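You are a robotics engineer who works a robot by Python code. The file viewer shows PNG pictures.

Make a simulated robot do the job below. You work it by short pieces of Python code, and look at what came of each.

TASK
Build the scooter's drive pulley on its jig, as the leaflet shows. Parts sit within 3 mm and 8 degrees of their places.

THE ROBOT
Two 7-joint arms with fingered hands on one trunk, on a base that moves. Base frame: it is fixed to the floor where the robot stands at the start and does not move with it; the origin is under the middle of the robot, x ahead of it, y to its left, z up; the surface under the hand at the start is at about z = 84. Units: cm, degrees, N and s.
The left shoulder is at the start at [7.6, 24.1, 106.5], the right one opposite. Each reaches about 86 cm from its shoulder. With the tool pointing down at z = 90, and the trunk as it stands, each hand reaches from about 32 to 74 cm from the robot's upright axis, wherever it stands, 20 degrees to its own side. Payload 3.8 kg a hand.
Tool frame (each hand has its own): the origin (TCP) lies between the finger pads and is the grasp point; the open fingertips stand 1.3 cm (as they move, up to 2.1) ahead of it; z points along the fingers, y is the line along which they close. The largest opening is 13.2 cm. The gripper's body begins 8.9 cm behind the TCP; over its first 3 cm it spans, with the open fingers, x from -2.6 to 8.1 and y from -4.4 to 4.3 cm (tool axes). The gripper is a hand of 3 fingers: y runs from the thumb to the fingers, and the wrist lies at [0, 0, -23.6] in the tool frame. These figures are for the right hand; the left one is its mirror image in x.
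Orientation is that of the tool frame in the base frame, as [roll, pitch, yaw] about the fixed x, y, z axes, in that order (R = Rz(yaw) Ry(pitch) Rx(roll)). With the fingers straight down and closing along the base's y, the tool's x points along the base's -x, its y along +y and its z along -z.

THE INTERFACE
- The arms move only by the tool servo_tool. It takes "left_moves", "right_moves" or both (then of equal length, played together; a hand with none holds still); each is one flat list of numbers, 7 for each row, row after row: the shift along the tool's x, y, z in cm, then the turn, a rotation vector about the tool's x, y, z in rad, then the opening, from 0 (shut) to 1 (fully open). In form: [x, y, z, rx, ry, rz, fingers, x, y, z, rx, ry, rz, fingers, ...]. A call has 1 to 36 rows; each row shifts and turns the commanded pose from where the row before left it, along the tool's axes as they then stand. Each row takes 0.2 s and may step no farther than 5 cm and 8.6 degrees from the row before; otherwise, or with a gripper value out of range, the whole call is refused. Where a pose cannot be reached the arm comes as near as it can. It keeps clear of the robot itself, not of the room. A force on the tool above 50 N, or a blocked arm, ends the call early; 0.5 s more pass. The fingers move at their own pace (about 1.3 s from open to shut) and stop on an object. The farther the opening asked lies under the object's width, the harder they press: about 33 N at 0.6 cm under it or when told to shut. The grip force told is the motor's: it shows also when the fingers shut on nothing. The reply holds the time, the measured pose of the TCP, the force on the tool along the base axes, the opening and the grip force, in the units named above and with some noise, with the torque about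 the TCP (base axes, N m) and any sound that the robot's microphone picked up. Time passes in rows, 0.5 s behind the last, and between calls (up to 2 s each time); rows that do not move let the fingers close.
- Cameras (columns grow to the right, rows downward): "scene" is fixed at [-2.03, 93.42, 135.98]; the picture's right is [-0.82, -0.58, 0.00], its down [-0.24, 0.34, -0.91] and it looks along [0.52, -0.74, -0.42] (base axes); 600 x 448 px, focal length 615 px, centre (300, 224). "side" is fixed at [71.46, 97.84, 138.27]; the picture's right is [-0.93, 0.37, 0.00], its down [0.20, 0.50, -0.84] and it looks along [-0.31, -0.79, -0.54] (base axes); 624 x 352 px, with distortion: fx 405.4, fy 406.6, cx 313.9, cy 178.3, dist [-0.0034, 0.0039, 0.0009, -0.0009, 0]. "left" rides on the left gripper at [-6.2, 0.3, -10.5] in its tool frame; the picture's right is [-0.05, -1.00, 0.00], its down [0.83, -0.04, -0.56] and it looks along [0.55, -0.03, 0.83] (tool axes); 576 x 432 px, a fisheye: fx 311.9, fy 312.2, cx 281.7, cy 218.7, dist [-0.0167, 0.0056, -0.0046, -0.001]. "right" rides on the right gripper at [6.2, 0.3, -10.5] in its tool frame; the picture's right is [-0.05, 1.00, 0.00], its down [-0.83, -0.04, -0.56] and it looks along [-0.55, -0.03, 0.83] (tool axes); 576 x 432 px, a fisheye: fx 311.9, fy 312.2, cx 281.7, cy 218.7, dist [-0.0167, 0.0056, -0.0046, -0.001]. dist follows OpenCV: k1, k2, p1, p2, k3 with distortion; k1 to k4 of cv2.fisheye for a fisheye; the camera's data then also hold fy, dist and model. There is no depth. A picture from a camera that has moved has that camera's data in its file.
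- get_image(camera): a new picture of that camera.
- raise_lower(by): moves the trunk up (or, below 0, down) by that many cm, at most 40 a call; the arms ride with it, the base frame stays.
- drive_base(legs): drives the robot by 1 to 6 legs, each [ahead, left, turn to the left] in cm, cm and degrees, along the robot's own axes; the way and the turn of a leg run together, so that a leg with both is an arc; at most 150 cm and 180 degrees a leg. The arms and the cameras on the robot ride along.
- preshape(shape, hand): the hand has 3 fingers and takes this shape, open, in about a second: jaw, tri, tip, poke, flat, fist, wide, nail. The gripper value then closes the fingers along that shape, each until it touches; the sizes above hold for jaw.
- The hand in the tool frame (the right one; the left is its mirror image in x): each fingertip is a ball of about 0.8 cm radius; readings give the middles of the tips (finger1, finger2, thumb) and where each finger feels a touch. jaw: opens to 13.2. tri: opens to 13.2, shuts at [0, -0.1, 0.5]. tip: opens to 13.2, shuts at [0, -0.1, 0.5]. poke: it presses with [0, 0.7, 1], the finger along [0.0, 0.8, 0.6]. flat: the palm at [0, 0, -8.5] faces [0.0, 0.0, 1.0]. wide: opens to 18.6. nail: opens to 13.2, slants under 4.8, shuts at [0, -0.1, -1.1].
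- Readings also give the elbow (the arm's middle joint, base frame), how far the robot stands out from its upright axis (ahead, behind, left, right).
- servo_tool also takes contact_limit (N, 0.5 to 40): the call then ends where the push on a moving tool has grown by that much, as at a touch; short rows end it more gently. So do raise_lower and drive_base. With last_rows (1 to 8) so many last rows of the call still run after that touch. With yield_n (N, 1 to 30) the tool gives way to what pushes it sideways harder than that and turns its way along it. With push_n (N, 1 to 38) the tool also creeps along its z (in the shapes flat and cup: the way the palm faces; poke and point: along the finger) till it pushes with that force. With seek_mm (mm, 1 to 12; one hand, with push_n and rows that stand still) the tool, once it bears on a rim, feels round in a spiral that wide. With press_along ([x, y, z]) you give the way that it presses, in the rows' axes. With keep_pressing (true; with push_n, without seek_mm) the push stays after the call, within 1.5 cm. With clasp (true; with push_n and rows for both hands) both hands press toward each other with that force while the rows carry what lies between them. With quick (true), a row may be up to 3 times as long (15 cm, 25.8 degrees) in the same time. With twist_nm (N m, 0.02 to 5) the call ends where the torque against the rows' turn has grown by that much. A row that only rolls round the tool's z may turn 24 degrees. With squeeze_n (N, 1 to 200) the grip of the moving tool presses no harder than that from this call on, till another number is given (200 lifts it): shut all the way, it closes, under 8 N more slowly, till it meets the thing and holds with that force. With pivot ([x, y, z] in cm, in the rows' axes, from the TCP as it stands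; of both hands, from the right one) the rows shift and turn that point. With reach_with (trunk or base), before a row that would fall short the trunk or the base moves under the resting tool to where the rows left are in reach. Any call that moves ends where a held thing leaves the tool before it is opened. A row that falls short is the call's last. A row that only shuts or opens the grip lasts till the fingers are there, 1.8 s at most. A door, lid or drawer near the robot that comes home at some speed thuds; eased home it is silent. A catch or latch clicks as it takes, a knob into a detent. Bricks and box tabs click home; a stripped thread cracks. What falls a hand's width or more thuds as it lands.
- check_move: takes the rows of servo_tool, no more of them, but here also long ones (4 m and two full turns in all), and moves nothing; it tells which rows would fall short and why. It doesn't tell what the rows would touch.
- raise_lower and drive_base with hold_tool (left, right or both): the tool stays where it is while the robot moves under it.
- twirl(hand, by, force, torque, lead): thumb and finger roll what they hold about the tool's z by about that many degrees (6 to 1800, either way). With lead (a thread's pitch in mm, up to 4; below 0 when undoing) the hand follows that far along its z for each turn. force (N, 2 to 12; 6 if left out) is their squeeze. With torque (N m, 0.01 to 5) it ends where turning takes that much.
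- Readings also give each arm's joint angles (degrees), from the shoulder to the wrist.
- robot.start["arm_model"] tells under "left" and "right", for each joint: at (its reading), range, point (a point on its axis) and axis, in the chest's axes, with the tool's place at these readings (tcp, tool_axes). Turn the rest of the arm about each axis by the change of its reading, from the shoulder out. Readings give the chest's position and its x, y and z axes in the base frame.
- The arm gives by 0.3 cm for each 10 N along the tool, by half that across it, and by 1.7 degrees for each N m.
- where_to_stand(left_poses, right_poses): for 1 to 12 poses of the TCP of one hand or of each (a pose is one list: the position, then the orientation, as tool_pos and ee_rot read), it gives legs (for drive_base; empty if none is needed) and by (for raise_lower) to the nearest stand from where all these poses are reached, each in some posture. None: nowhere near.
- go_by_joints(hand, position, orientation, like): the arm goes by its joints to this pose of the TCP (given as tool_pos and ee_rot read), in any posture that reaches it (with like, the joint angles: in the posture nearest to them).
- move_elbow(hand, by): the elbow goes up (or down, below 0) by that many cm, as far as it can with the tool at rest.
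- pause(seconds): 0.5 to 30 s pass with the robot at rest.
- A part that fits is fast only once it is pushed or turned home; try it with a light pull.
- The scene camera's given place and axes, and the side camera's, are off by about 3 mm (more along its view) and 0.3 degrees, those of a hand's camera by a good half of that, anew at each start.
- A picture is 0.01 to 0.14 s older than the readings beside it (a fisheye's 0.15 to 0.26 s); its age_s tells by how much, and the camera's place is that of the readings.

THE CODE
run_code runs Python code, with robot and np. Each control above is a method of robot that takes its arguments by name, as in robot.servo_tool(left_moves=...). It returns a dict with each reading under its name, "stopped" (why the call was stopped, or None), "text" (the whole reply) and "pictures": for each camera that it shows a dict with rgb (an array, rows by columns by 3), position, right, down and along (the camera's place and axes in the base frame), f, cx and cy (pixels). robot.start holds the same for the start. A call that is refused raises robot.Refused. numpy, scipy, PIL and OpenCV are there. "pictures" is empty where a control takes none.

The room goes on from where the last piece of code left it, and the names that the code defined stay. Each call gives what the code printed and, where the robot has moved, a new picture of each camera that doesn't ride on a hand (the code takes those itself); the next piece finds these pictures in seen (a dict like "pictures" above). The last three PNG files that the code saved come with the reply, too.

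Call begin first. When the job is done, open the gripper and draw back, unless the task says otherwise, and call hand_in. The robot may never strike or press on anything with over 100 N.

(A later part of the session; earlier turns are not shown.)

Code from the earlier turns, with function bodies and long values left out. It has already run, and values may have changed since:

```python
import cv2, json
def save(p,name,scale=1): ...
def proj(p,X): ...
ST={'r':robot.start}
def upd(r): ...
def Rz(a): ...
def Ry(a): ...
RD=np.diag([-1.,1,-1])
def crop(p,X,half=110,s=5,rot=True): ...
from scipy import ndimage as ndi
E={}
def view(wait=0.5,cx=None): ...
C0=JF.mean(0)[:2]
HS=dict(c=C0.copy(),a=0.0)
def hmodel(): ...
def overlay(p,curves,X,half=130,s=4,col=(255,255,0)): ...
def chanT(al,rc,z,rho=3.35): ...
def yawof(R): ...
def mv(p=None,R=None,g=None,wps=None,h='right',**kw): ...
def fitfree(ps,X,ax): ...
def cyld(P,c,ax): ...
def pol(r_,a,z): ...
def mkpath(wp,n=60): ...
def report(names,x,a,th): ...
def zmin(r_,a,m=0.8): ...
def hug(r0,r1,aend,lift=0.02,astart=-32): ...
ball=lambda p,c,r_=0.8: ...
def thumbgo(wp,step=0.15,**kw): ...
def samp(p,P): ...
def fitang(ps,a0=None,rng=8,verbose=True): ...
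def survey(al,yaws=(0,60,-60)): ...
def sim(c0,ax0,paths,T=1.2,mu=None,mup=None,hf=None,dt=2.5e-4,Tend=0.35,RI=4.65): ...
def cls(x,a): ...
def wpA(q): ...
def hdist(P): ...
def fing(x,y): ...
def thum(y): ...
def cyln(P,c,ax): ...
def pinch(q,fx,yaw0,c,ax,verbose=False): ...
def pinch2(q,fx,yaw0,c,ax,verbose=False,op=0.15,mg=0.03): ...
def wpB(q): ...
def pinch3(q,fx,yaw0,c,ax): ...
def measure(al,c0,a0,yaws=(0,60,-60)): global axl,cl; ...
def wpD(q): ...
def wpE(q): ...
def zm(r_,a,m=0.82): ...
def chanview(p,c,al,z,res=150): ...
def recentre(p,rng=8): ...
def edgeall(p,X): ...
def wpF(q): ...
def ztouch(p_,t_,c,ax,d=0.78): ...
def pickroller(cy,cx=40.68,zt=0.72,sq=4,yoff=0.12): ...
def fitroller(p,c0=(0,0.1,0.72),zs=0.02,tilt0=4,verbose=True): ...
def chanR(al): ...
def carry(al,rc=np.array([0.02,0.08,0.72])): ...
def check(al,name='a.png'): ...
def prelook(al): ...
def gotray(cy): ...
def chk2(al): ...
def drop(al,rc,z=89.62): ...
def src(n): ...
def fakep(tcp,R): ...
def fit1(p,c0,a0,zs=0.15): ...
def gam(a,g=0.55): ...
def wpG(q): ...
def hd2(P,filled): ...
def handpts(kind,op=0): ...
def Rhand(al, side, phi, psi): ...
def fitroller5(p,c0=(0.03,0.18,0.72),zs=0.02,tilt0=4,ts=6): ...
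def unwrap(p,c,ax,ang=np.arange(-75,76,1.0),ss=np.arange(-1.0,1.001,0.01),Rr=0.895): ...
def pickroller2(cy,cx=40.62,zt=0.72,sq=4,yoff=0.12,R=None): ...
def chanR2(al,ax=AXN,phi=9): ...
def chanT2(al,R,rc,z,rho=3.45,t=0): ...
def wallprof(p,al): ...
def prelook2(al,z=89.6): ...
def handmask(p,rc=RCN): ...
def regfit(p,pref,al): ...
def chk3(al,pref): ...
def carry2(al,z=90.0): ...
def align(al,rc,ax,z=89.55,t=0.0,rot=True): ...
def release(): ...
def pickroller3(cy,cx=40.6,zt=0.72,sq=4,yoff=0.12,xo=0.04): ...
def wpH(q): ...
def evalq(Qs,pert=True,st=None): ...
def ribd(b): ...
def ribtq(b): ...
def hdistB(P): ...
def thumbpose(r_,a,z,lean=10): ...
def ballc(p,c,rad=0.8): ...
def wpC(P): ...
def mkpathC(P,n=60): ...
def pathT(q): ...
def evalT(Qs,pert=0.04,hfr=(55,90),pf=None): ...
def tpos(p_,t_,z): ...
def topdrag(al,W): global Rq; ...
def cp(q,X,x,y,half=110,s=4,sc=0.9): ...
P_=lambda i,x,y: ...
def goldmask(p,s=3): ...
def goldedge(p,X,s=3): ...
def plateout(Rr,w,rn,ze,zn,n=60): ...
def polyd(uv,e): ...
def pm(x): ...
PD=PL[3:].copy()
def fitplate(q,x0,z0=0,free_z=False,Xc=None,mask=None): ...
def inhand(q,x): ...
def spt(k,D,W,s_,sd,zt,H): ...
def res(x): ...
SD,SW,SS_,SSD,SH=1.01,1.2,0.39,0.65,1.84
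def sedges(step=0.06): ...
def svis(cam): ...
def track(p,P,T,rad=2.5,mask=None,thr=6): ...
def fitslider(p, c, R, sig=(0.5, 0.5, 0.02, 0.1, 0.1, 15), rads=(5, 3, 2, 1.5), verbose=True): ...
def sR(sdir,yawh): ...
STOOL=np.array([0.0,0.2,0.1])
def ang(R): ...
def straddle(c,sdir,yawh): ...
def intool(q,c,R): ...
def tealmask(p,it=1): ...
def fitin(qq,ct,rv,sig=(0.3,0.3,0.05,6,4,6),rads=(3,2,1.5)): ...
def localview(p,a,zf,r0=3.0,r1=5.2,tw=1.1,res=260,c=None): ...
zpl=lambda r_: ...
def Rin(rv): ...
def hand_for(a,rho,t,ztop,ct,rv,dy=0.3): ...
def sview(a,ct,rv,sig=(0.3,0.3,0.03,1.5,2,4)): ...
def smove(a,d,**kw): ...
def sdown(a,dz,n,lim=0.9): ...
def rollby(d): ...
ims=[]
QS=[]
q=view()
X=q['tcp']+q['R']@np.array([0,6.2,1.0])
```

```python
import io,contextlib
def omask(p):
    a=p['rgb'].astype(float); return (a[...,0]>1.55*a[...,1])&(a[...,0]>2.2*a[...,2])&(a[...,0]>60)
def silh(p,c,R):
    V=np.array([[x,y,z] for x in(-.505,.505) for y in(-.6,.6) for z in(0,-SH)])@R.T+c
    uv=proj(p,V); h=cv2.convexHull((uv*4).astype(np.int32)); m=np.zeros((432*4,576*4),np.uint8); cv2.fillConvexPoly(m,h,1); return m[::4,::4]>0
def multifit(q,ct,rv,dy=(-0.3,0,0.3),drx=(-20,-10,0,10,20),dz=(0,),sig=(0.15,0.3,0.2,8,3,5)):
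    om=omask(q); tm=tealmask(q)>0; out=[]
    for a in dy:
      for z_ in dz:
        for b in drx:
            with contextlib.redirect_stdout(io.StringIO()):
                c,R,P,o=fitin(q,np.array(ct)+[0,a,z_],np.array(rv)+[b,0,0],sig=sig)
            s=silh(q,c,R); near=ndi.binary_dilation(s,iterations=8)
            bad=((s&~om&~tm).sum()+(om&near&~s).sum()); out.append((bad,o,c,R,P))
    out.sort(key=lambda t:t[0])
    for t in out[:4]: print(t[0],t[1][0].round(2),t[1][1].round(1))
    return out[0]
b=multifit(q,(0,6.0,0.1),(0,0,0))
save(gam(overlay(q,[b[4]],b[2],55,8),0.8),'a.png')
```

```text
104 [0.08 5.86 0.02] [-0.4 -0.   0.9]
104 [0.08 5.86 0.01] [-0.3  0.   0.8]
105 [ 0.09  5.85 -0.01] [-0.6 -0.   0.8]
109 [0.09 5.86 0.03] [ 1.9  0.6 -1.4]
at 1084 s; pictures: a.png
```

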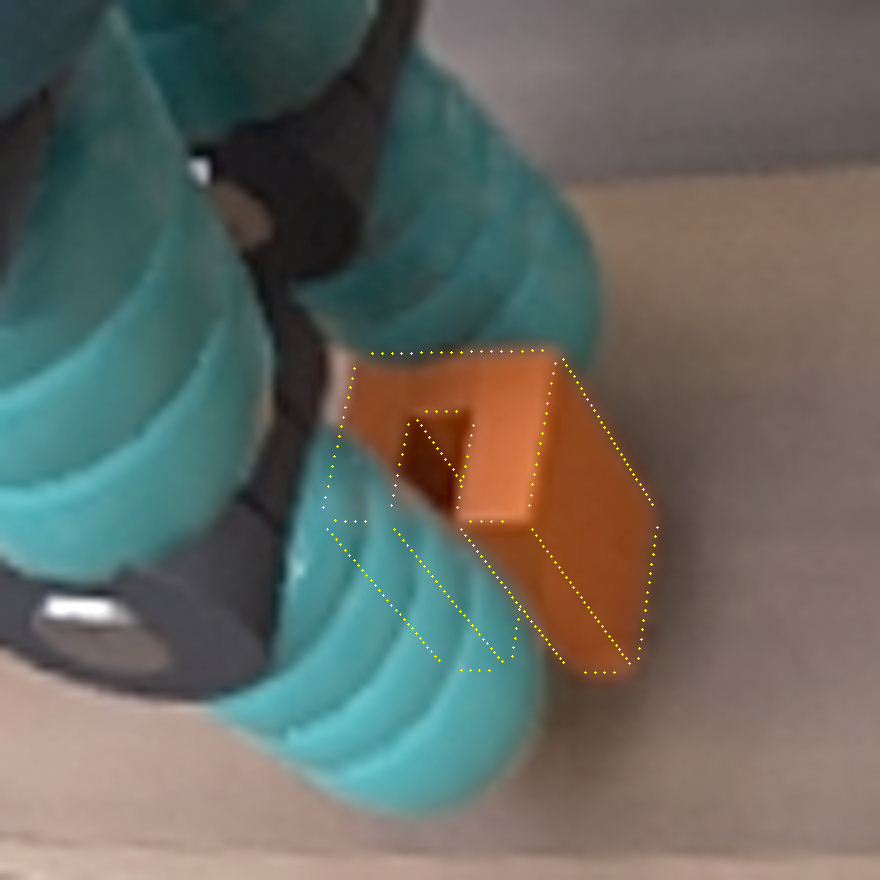

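```python
ct=np.array([0.0,5.93,0.15]); rv=np.array([0,0,0.5])
p,R=hand_for(180,3.85,0.05,92.3,ct,rv); print(p,yawof(R))
p0=E['right']['p']
r=mv(wps=[(np.r_[p0[:2],94],None,None),(p+[0,0,1.5],R,None),(p,None,None)],step=2.0)
q,o,top,bot,im=sview(180,ct,rv,sig=(0.03,0.3,0.2,4,2,4))
save(im,'a.png'); save(np.ascontiguousarray(q['rgb'][::-1,::-1]),'b.png',1.6)
```

```text
[52.35438176 32.25151934 92.45      ] 0.7999999999999997
est [52.37 32.27 92.42] read [52.4, 32.31, 92.33] [-179.9, 0.0, -179.2] F [-0.1, 0.8, 0.2] w 10.54 gf 0.1 stop None
bolts seen off by [[0.05, -0.05], [0.0, 0.01], [0.0, -0.03]]
slider fit n 137 inl 116 med 0.26 dx [ 0.01  0.06  0.06  0.04 -0.45  1.76]
  in tool [0.007 5.869 0.094] [ 0.   0.4 -1.3]
top [3.860e+00 7.000e-02 9.232e+01] bottom [3.880e+00 8.000e-02 9.048e+01] yaw 2.1
at 1087 s; pictures: scene, side, a.png, b.png
```

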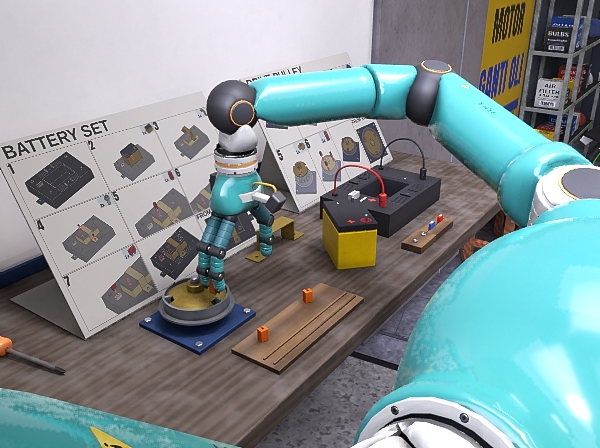

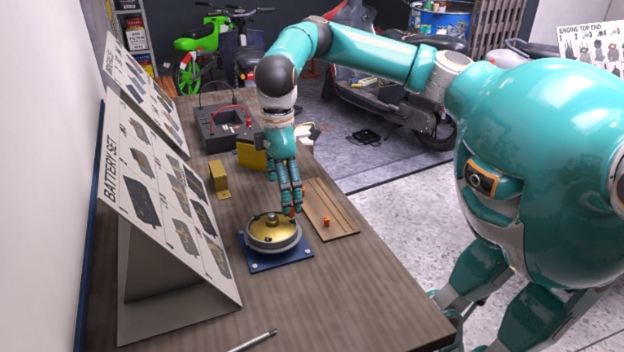

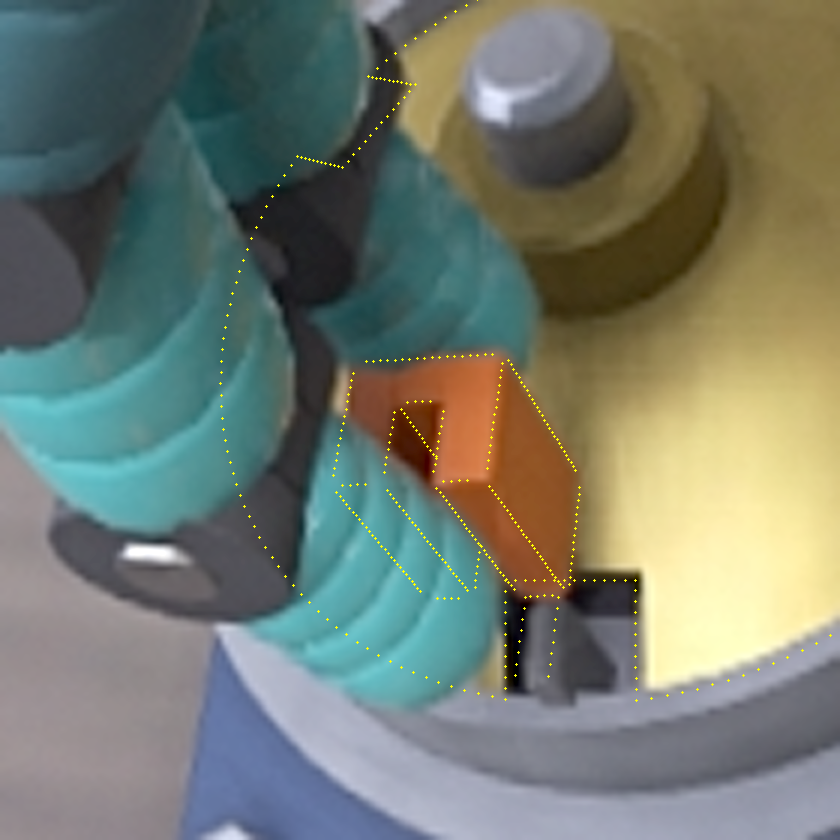

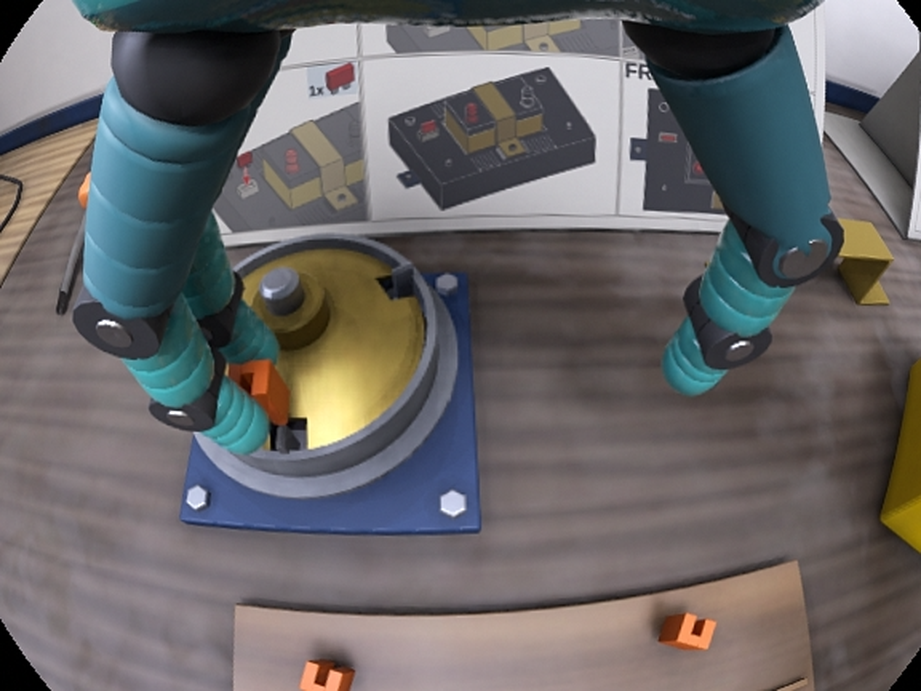

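```python
ct=np.array([0.0,5.88,0.10]); rv=np.array([0,0,-0.7])
p,R=hand_for(180,3.85,0.05,91.55,ct,rv)
r=mv(p,R,step=0.4,hold=3)
q,o,top,bot,im=sview(180,ct,rv,sig=(0.03,0.3,0.1,4,1,3))
save(im,'a.png')
def base(n=2.0):
    r=upd(robot.pause(seconds=n)); return np.array(r['right_mean force'])
F0=base(); print(F0)
```

```text
est [52.22 32.3  91.66] read [52.14, 32.33, 91.71] [180.0, 0.0, 179.7] F [-0.39, -0.06, -0.02] w 10.47 gf 0.1 stop None
bolts seen off by [[-0.0, -0.05], [0.01, 0.02], [-0.02, -0.01]]
slider fit n 150 inl 128 med 0.29 dx [ 0.01 -0.03  0.02  0.14 -0.47 -0.63]
  in tool [0.012 5.914 0.084] [ 0.1  0.5 -0.1]
top [ 3.87 -0.   91.57] bottom [ 3.89  0.   89.73] yaw -0.3
[ 0.13 -0.15 -0.1 ]
at 1091 s; pictures: scene, side, a.png
```

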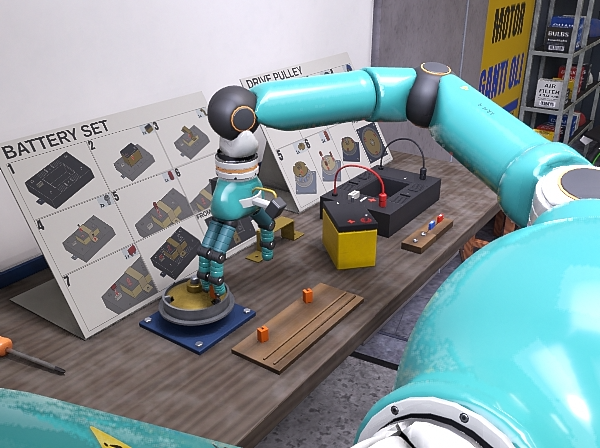

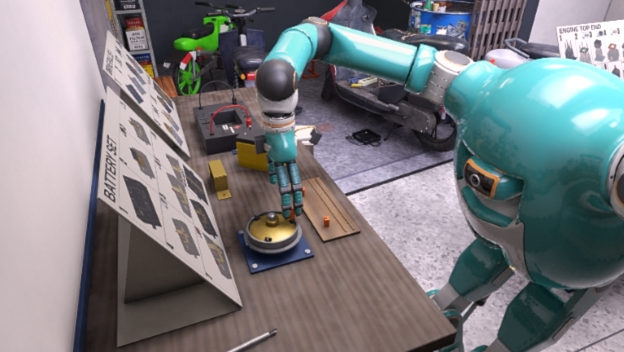

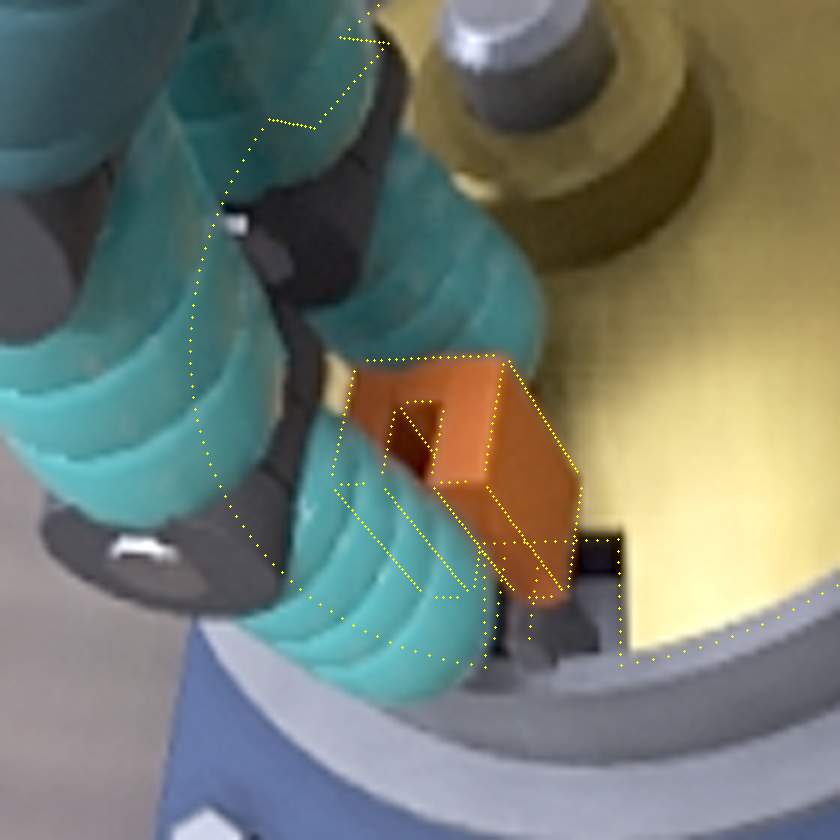

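```python
ct=np.array([0.0,5.90,0.10]); rv=np.array([0,0,-0.3])
smove(180,[0,0.06,0],quiet=True)
ok=sdown(180,0.2,3)
q,o,top,bot,im=sview(180,ct,rv,sig=(0.03,0.3,0.1,4,1,3))
save(im,'a.png')
```

```text
F(r,t,z) [ 0.23 -0.18  0.1 ] z 91.46
F(r,t,z) [ 0.14 -0.09 -0.38] z 91.26
F(r,t,z) [0.24 0.13 0.  ] z 91.06
bolts seen off by [[0.03, 0.04], [0.05, 0.11], [0.02, 0.07]]
slider fit n 135 inl 118 med 0.22 dx [ 0.01 -0.03  0.02 -0.08 -0.34  1.2 ]
  in tool [0.01  5.928 0.081] [-0.1  0.3 -1.5]
top [ 3.9   0.12 90.98] bottom [ 3.91  0.11 89.14] yaw 1.1
at 1096 s; pictures: scene, side, a.png
```

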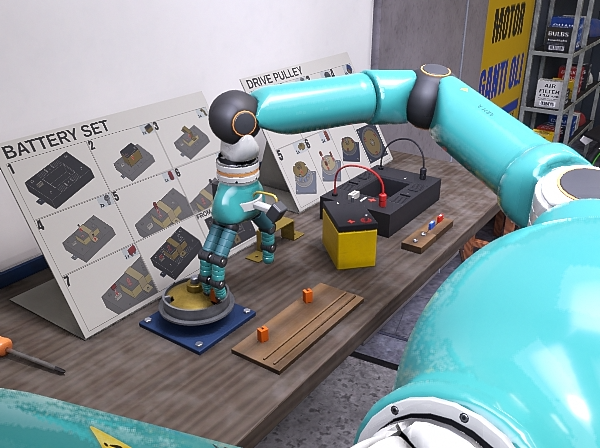

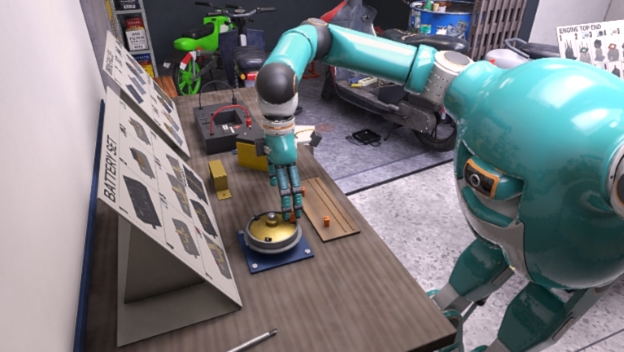

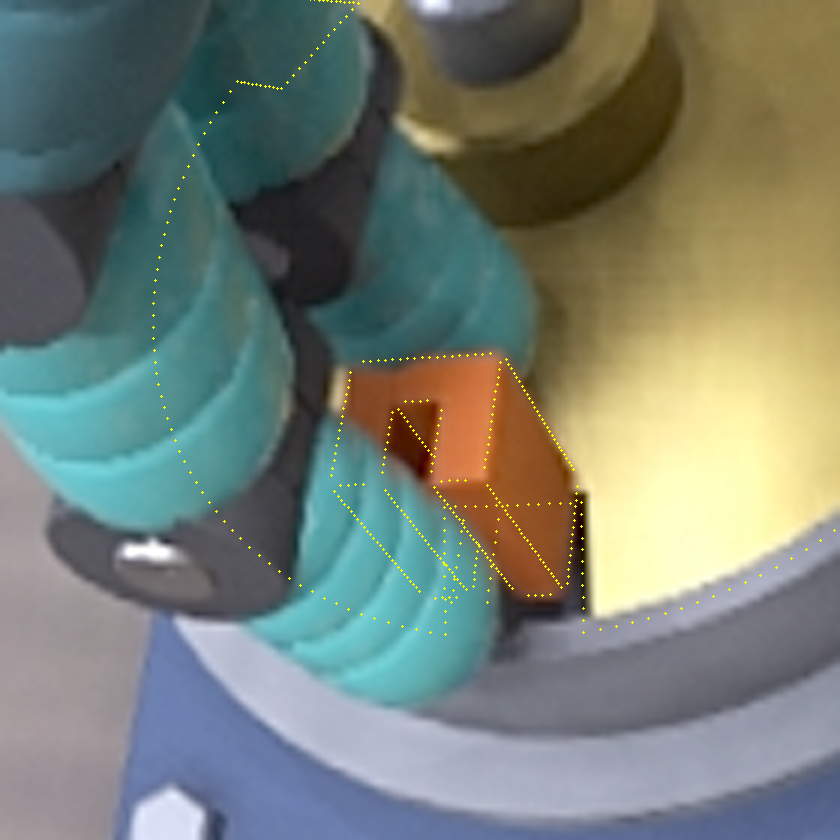

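```python
r=smove(180,[0.1,-0.01,0],hold=3,quiet=True); print(Rz(-180)@np.array(r['right_mean force']))
ok=sdown(180,0.15,3)
q,o,top,bot,im=sview(180,ct,rv,sig=(0.03,0.3,0.1,4,1,3))
save(im,'a.png'); print(ST['r']['right_touch'])
```

```text
[-0.03  0.26  0.14]
F(r,t,z) [-0.1   0.1  -0.07] z 90.91
F(r,t,z) [-0.02 -0.17  0.55] z 90.76
F(r,t,z) [-0.31  0.25  1.73] z 90.61
bolts seen off by [[-0.04, -0.04], [0.01, -0.03], [-0.02, -0.03]]
slider fit n 153 inl 112 med 0.29 dx [ 0.   -0.03  0.02  2.2   0.45  1.47]
  in tool [4.000e-03 5.932e+00 8.100e-02] [ 2.2 -0.5 -1.8]
top [3.980e+00 7.000e-02 9.053e+01] bottom [ 3.97  0.14 88.69] yaw 1.4
[[0.5, 6.11, 0.27], [-1.21, 6.41, 0.95], None]
at 1101 s; pictures: scene, side, a.png
```

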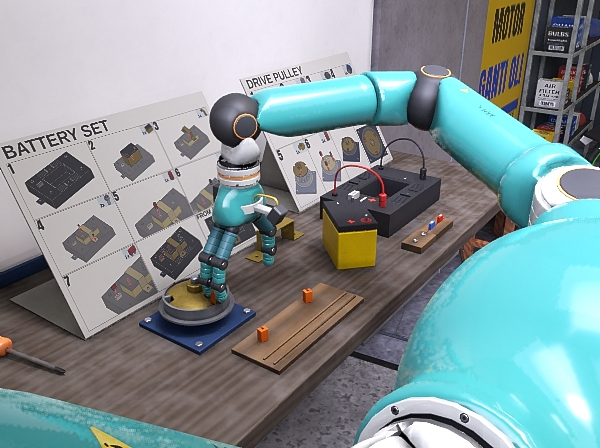

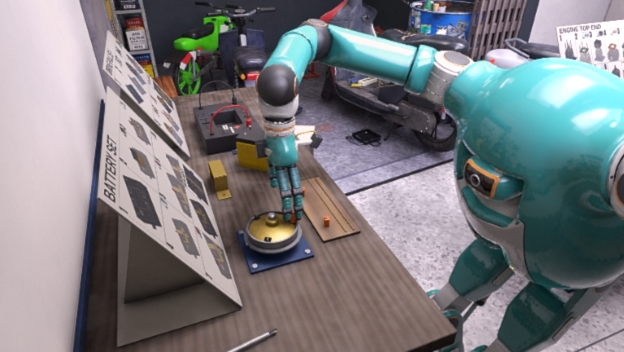

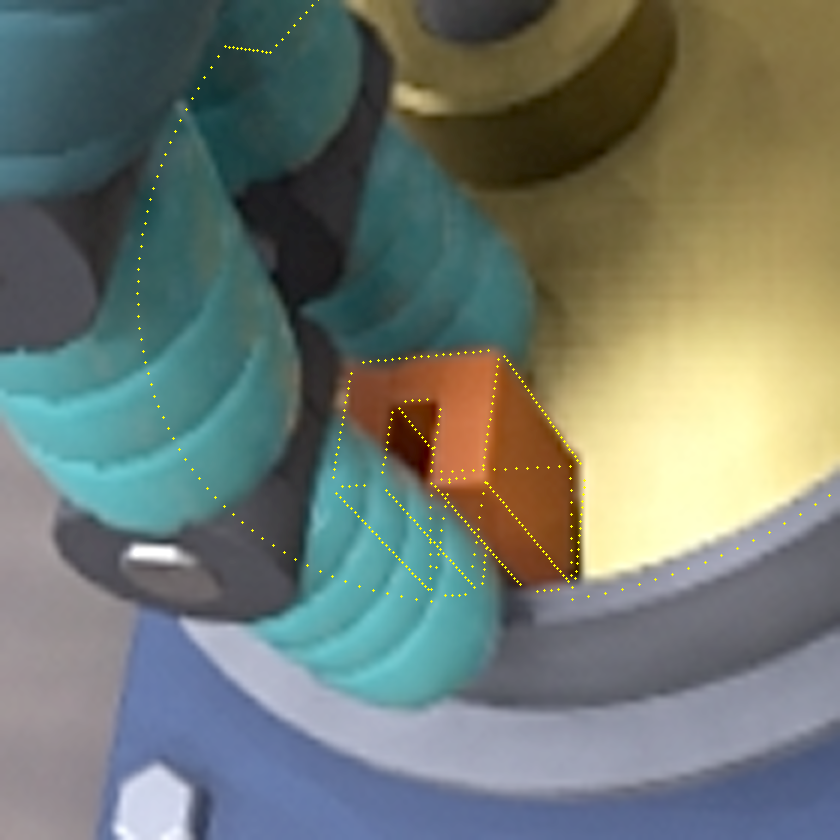

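```python
def pitch(a,th,piv,d=(0,0,0),hold=5):
    e=E['right']; Q=Rz(a)@Ry(th)@Rz(-a); P=np.r_[C0,0]+Rz(a)@np.array([piv[0],0,piv[1]])
    r=mv(P+Q@(e['p']-P)+Rz(a)@np.array(d,float),Q@e['R'],step=0.15,rstep=1.5,hold=hold,quiet=True,nofuse=True)
    return rep(a,r)
def rep(a,r):
    e=E['right']; F=Rz(-a)@np.array(r.get('right_mean force',r['right_contact_force']))
    loc=lambda t:(Rz(-a)@(e['p']+e['R']@np.array(t)-np.r_[C0,0])).round(2)
    print('F',F.round(2),'O',loc([1.2,6.05,0.5]),'I',loc([-1.2,6.05,0.5]),'rot',r['right_ee_rot'],'touch',r.get('right_touch'),r['stopped'] or '')
    return F
F=rep(180,upd(robot.pause(seconds=1.0)))
for i in range(2):
    F=pitch(180,3,(2.9,89.05))
    if np.linalg.norm(F)>3: break
q,o,top,bot,im=sview(180,ct,rv+[2,0,0],sig=(0.05,0.3,0.1,4,4,3))
save(im,'a.png')
```

```text
F [ 0.17 -0.24  1.57] O [ 5.180e+00 -6.000e-02  9.011e+01] I [ 2.780e+00 -4.000e-02  9.011e+01] rot [-180.0, 0.1, 179.7] touch [[0.43, 6.1, 0.16], [-1.18, 6.37, 0.86], None] 
F [ 0.21 -0.16  0.97] O [ 5.230e+00 -6.000e-02  8.999e+01] I [ 2.830e+00 -4.000e-02  9.011e+01] rot [180.0, 3.2, 179.9] touch [[0.57, 6.11, 0.33], [-0.97, 6.26, 0.8], None] 
F [ 0.4  -0.07  1.1 ] O [ 5.270e+00 -6.000e-02  8.986e+01] I [ 2.890e+00 -4.000e-02  9.011e+01] rot [179.6, 6.1, 179.8] touch [[0.55, 6.09, 0.39], [-1.0, 6.28, 0.74], None] 
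bolts seen off by [[0.0, -0.14], [0.02, -0.09], [-0.01, -0.07]]
slider fit n 160 inl 119 med 0.29 dx [ 0.02  0.02  0.01 -1.8   3.46 -1.07]
  in tool [0.016 5.882 0.084] [ 0.2 -3.5  0.7]
top [4.15e+00 2.00e-02 9.04e+01] bottom [3.840e+00 3.000e-02 8.859e+01] yaw -1.1
at 1106 s; pictures: scene, side, a.png
```

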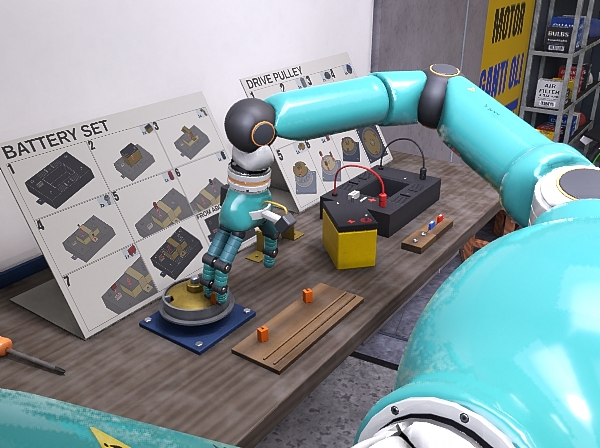

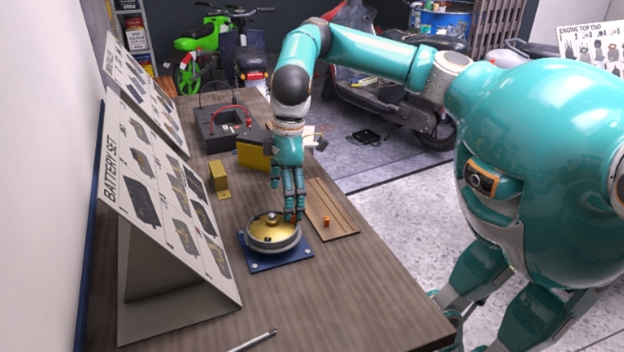

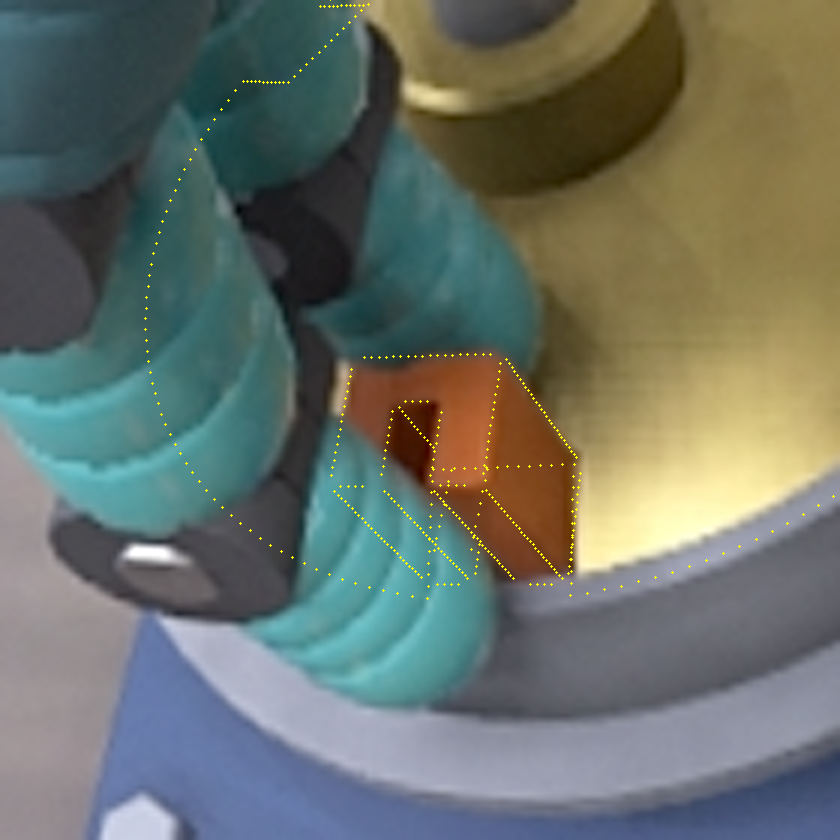

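```python
for i in range(3):
    F=pitch(180,3,(4.1,89.3))
    if np.linalg.norm(F)>3: break
q,o,top,bot,im=sview(180,ct,rv+[1,0,0],sig=(0.1,0.3,0.1,4,3,3))
save(im,'a.png'); save(gam(crop(q,q['tcp']+q['R']@[0,6,0.8],55,8),0.75),'b.png')
```

```text
F [-0.4  -0.22  0.44] O [ 5.31 -0.16 89.8 ] I [ 2.94 -0.14 90.18] rot [179.9, 9.0, 179.6] touch [[0.57, 6.01, 0.54], [-0.46, 5.98, 0.29], None] 
F [0.32 0.22 0.64] O [ 5.33 -0.16 89.74] I [ 2.98 -0.14 90.24] rot [179.9, 12.1, 179.8] touch [[0.73, 6.09, 0.76], [-0.56, 6.06, 0.26], None] 
F [-0.44  0.02  1.4 ] O [ 5.35 -0.16 89.67] I [ 3.03 -0.14 90.29] rot [179.8, 15.1, 179.8] touch [[0.69, 6.2, 0.82], [-0.54, 6.15, 0.3], None] 
bolts seen off by [[0.07, -0.09], [0.08, 0.08], [0.04, 0.07]]
slider fit n 158 inl 118 med 0.34 dx [0.01 0.03 0.02 0.79 0.65 1.3 ]
  in tool [0.008 5.87  0.08 ] [ 1.8 -0.6 -1.6]
top [4.380e+00 5.000e-02 9.039e+01] bottom [ 3.88  0.11 88.61] yaw 1.3
at 1112 s; pictures: scene, side, a.png, b.png
```

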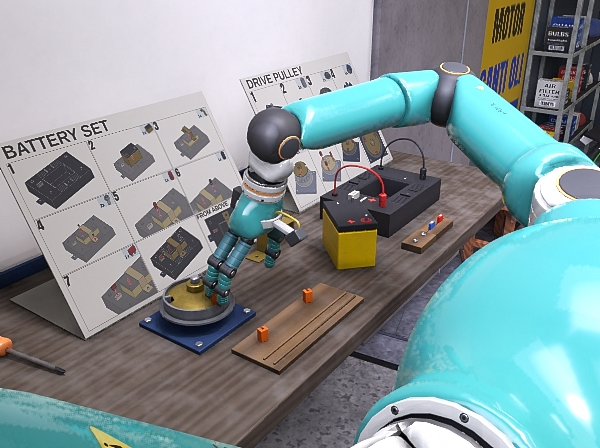

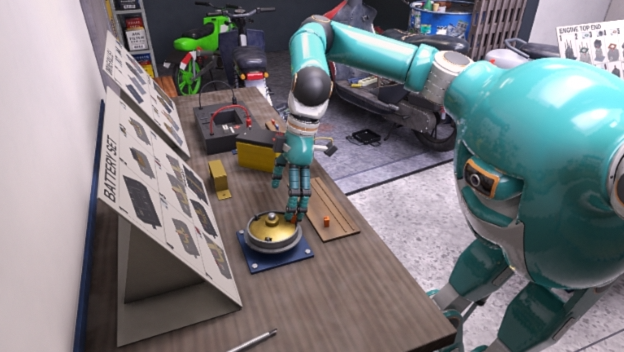

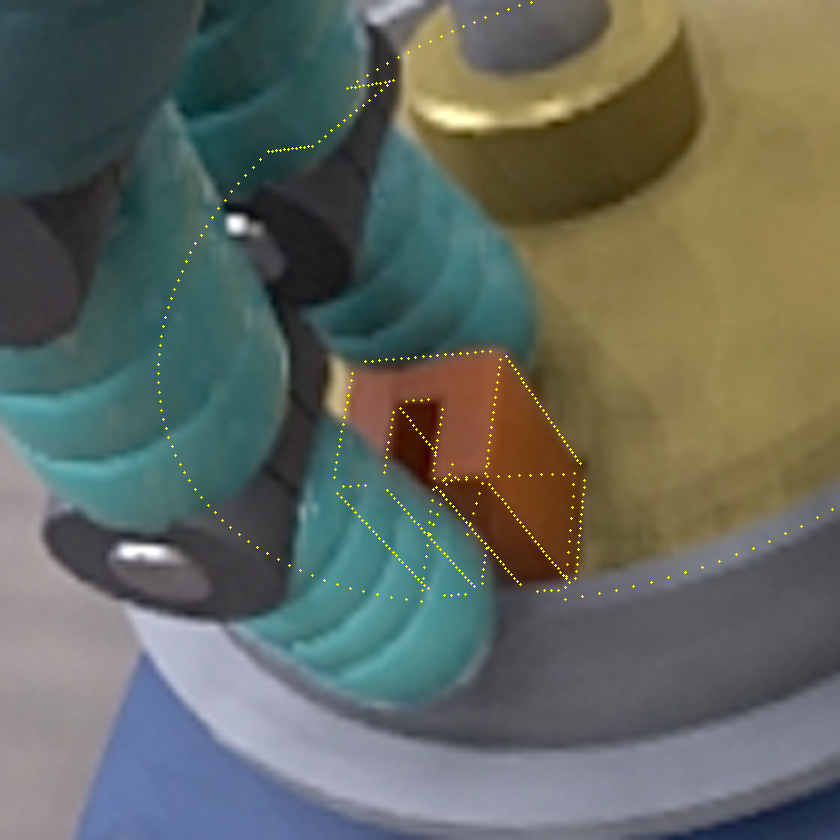

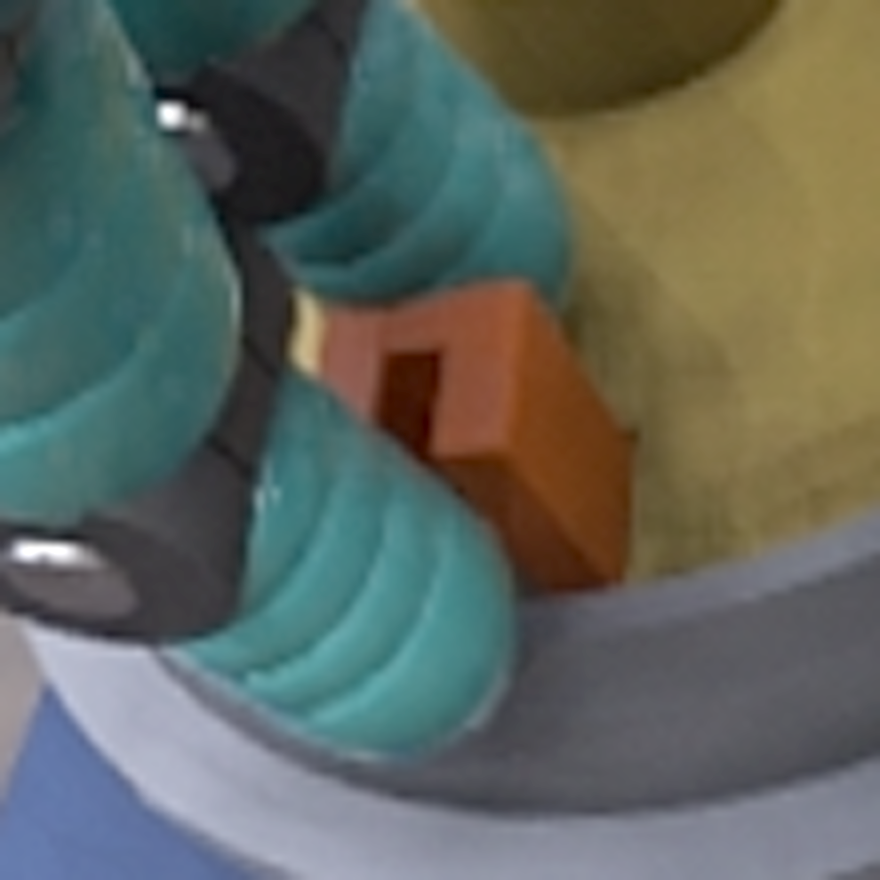

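```python
for i in range(3):
    F=pitch(180,0,(4.1,89.3),d=(0.07,0,-0.04),hold=6)
    if np.linalg.norm(F)>2.8: break
q,o,top,bot,im=sview(180,ct,rv+[1,0,0],sig=(0.1,0.3,0.1,4,3,3))
save(im,'a.png'); save(gam(crop(q,q['tcp']+q['R']@[0,6,0.8],55,8),0.75),'b.png')
```

```text
F [-0.6   0.34  1.96] O [ 5.49 -0.13 89.63] I [ 3.17 -0.12 90.25] rot [179.6, 15.2, 179.6] touch [[0.69, 6.34, 0.92], [-0.57, 6.03, 0.33], None] 
F [-1.71 -0.48  2.47] O [ 5.56 -0.13 89.59] I [ 3.24 -0.12 90.21] rot [179.6, 15.2, 179.6] touch [[0.86, 6.47, 1.15], [-0.59, 6.13, 0.28], None] 
bolts seen off by [[-0.14, -0.02], [-0.12, 0.04]]
slider fit n 158 inl 106 med 0.44 dx [0.02 0.04 0.05 0.78 0.52 1.54]
  in tool [0.017 5.861 0.053] [ 1.8 -0.5 -1.8]
top [4.400e+00 7.000e-02 9.033e+01] bottom [ 3.91  0.13 88.56] yaw 1.5
at 1116 s; pictures: scene, side, a.png, b.png
```

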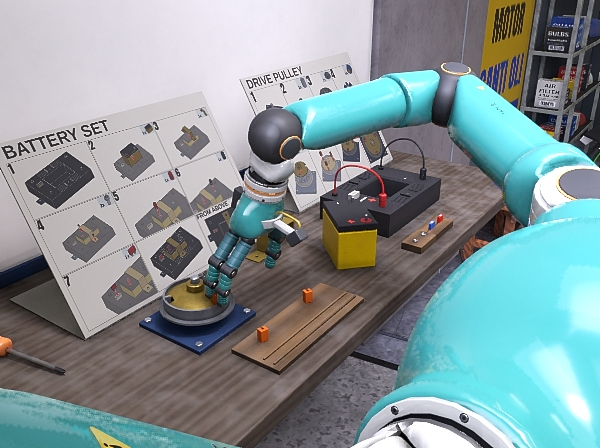

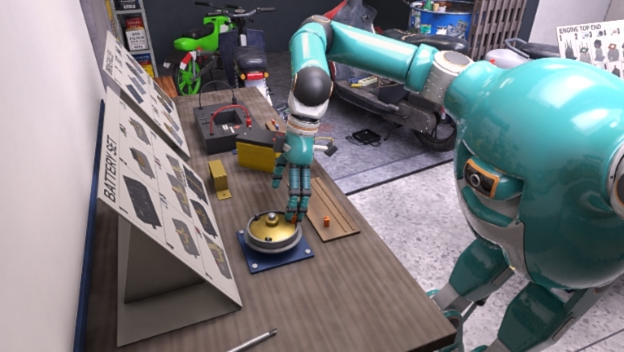

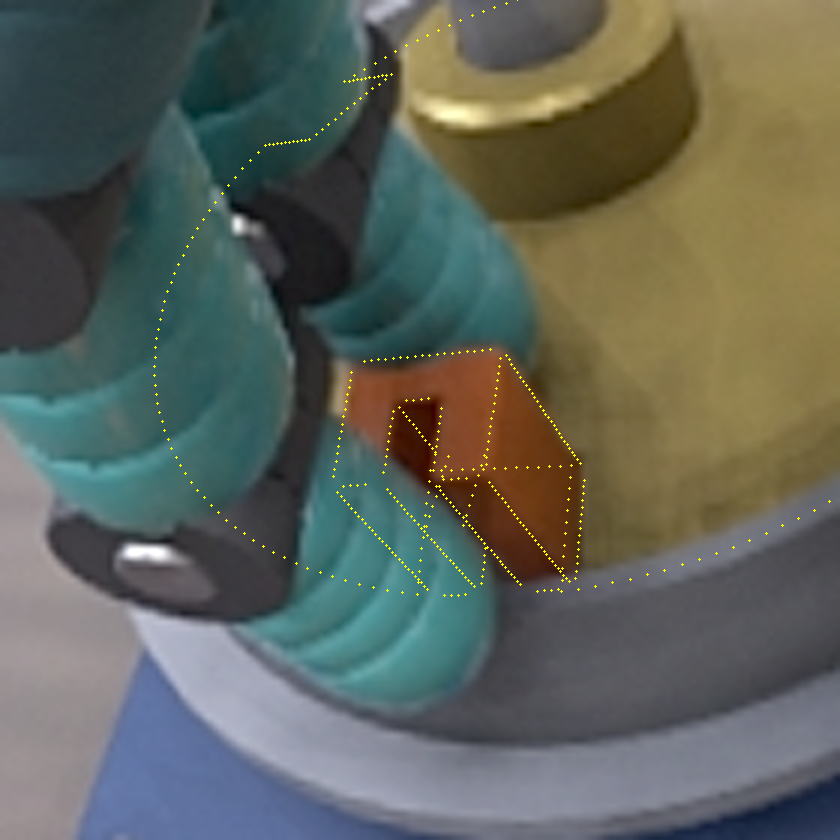

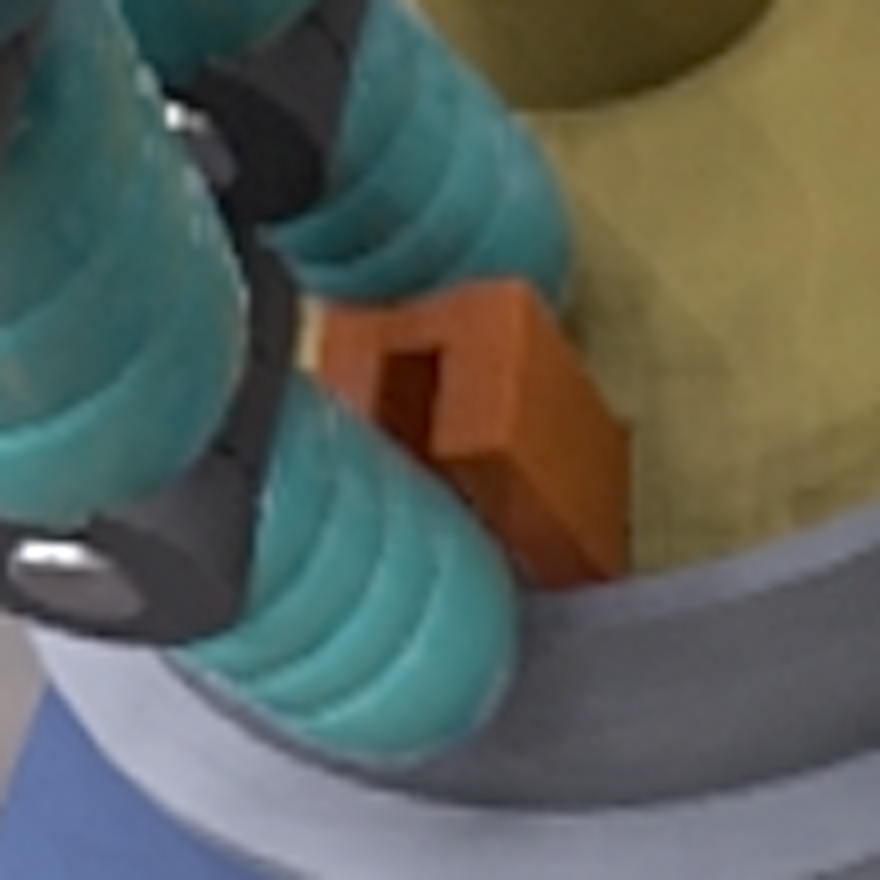

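```python
ims=[]
for i in range(3):
    F=pitch(180,3,(4.9,89.9),hold=5)
    q=view(); ims.append(gam(crop(q,q['tcp']+q['R']@[0,6,0.8],40,6),0.75))
    if np.linalg.norm(F)>5.5: break
save(np.hstack(ims),'b.png')
```

```text
F [-2.37 -0.59  1.47] O [ 5.41 -0.12 89.56] I [ 3.13 -0.11 90.31] rot [179.4, 18.0, 179.6] touch [[0.77, 6.35, 1.05], [-0.62, 6.22, 0.35], None] 
F [-0.96  0.28  1.46] O [ 5.39 -0.12 89.54] I [ 3.15 -0.11 90.4 ] rot [179.6, 21.1, 179.5] touch [[0.84, 6.32, 1.08], [-0.62, 6.21, 0.29], None] 
F [-1.88  0.28  2.1 ] O [ 5.37 -0.12 89.51] I [ 3.18 -0.11 90.49] rot [179.5, 23.7, 179.4] touch [[0.83, 6.41, 1.14], [-0.52, 6.12, 0.17], None]
at 1123 s; pictures: scene, side, b.png
```

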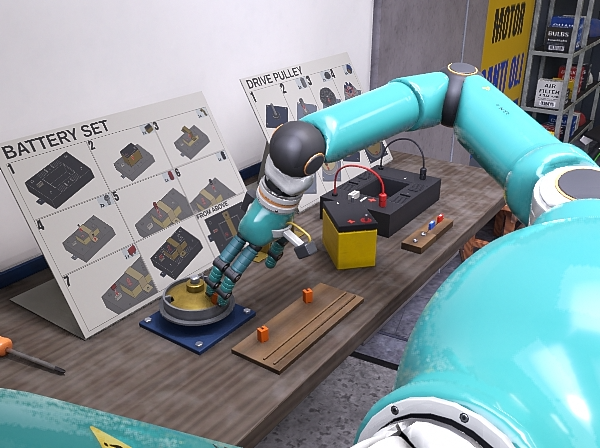

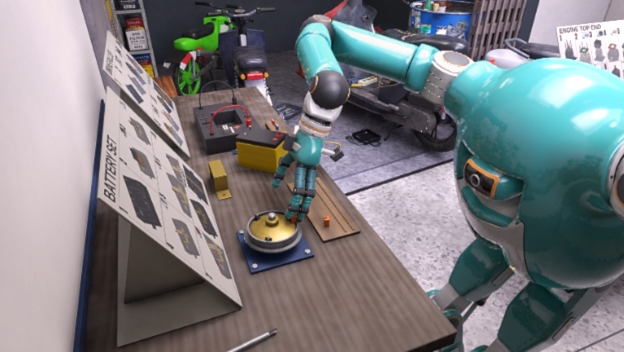

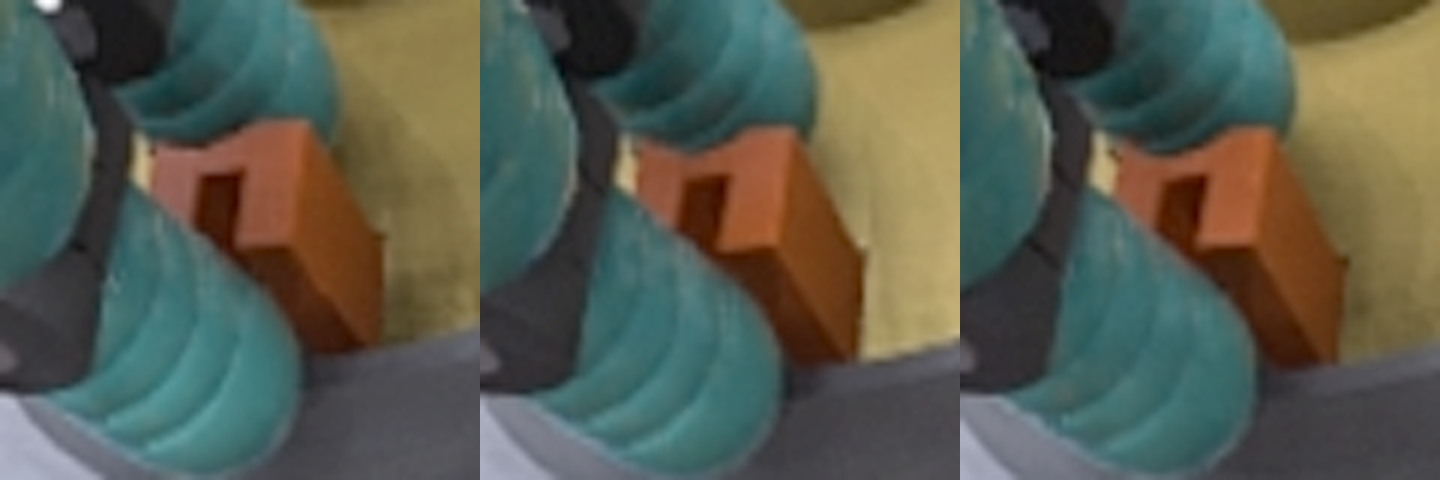

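```python
ims=[]
for i in range(3):
    F=pitch(180,3,(4.9,89.85),hold=5)
    q=view(); ims.append(gam(crop(q,q['tcp']+q['R']@[0,6,0.8],40,6),0.75))
    if np.linalg.norm(F)>5.5: break
save(np.hstack(ims),'b.png')
c,R,P,o=fitin(q,ct+[0,0,0.1],np.array([1,12,-1]),sig=(0.1,0.2,0.2,4,8,3)); print(Rz(-180)@(c-np.r_[C0,0]), Rz(-180)@(c+R@[0,0,-SH]-np.r_[C0,0]))
save(gam(overlay(q,[P],c,55,8),0.75),'a.png')
```

```text
F [-1.35  0.34  2.62] O [ 5.35 -0.12 89.49] I [ 3.22 -0.11 90.58] rot [179.4, 26.8, 179.3] touch [[0.89, 6.4, 1.24], [-0.5, 6.14, 0.25], None] 
F [-1.71 -0.26  2.97] O [ 5.33 -0.12 89.47] I [ 3.26 -0.11 90.67] rot [179.1, 30.1, 179.2] touch [[1.03, 6.34, 1.21], [-0.62, 6.12, 0.36], None] 
F [-0.81 -0.2   3.46] O [ 5.31 -0.12 89.44] I [ 3.3  -0.11 90.75] rot [179.2, 33.0, 179.1] touch [[1.02, 6.38, 1.27], [-0.6, 6.14, 0.39], None] 
slider fit n 162 inl 134 med 0.23 dx [-0.04  0.09 -0.05  0.55 -2.33  2.22]
  in tool [-0.031  5.809  0.261] [ 1.3 14.3 -3.3]
[ 4.41282797  0.12544667 90.31392287] [ 3.82361633  0.17800788 88.57160632]
at 1130 s; pictures: scene, side, b.png, a.png
```

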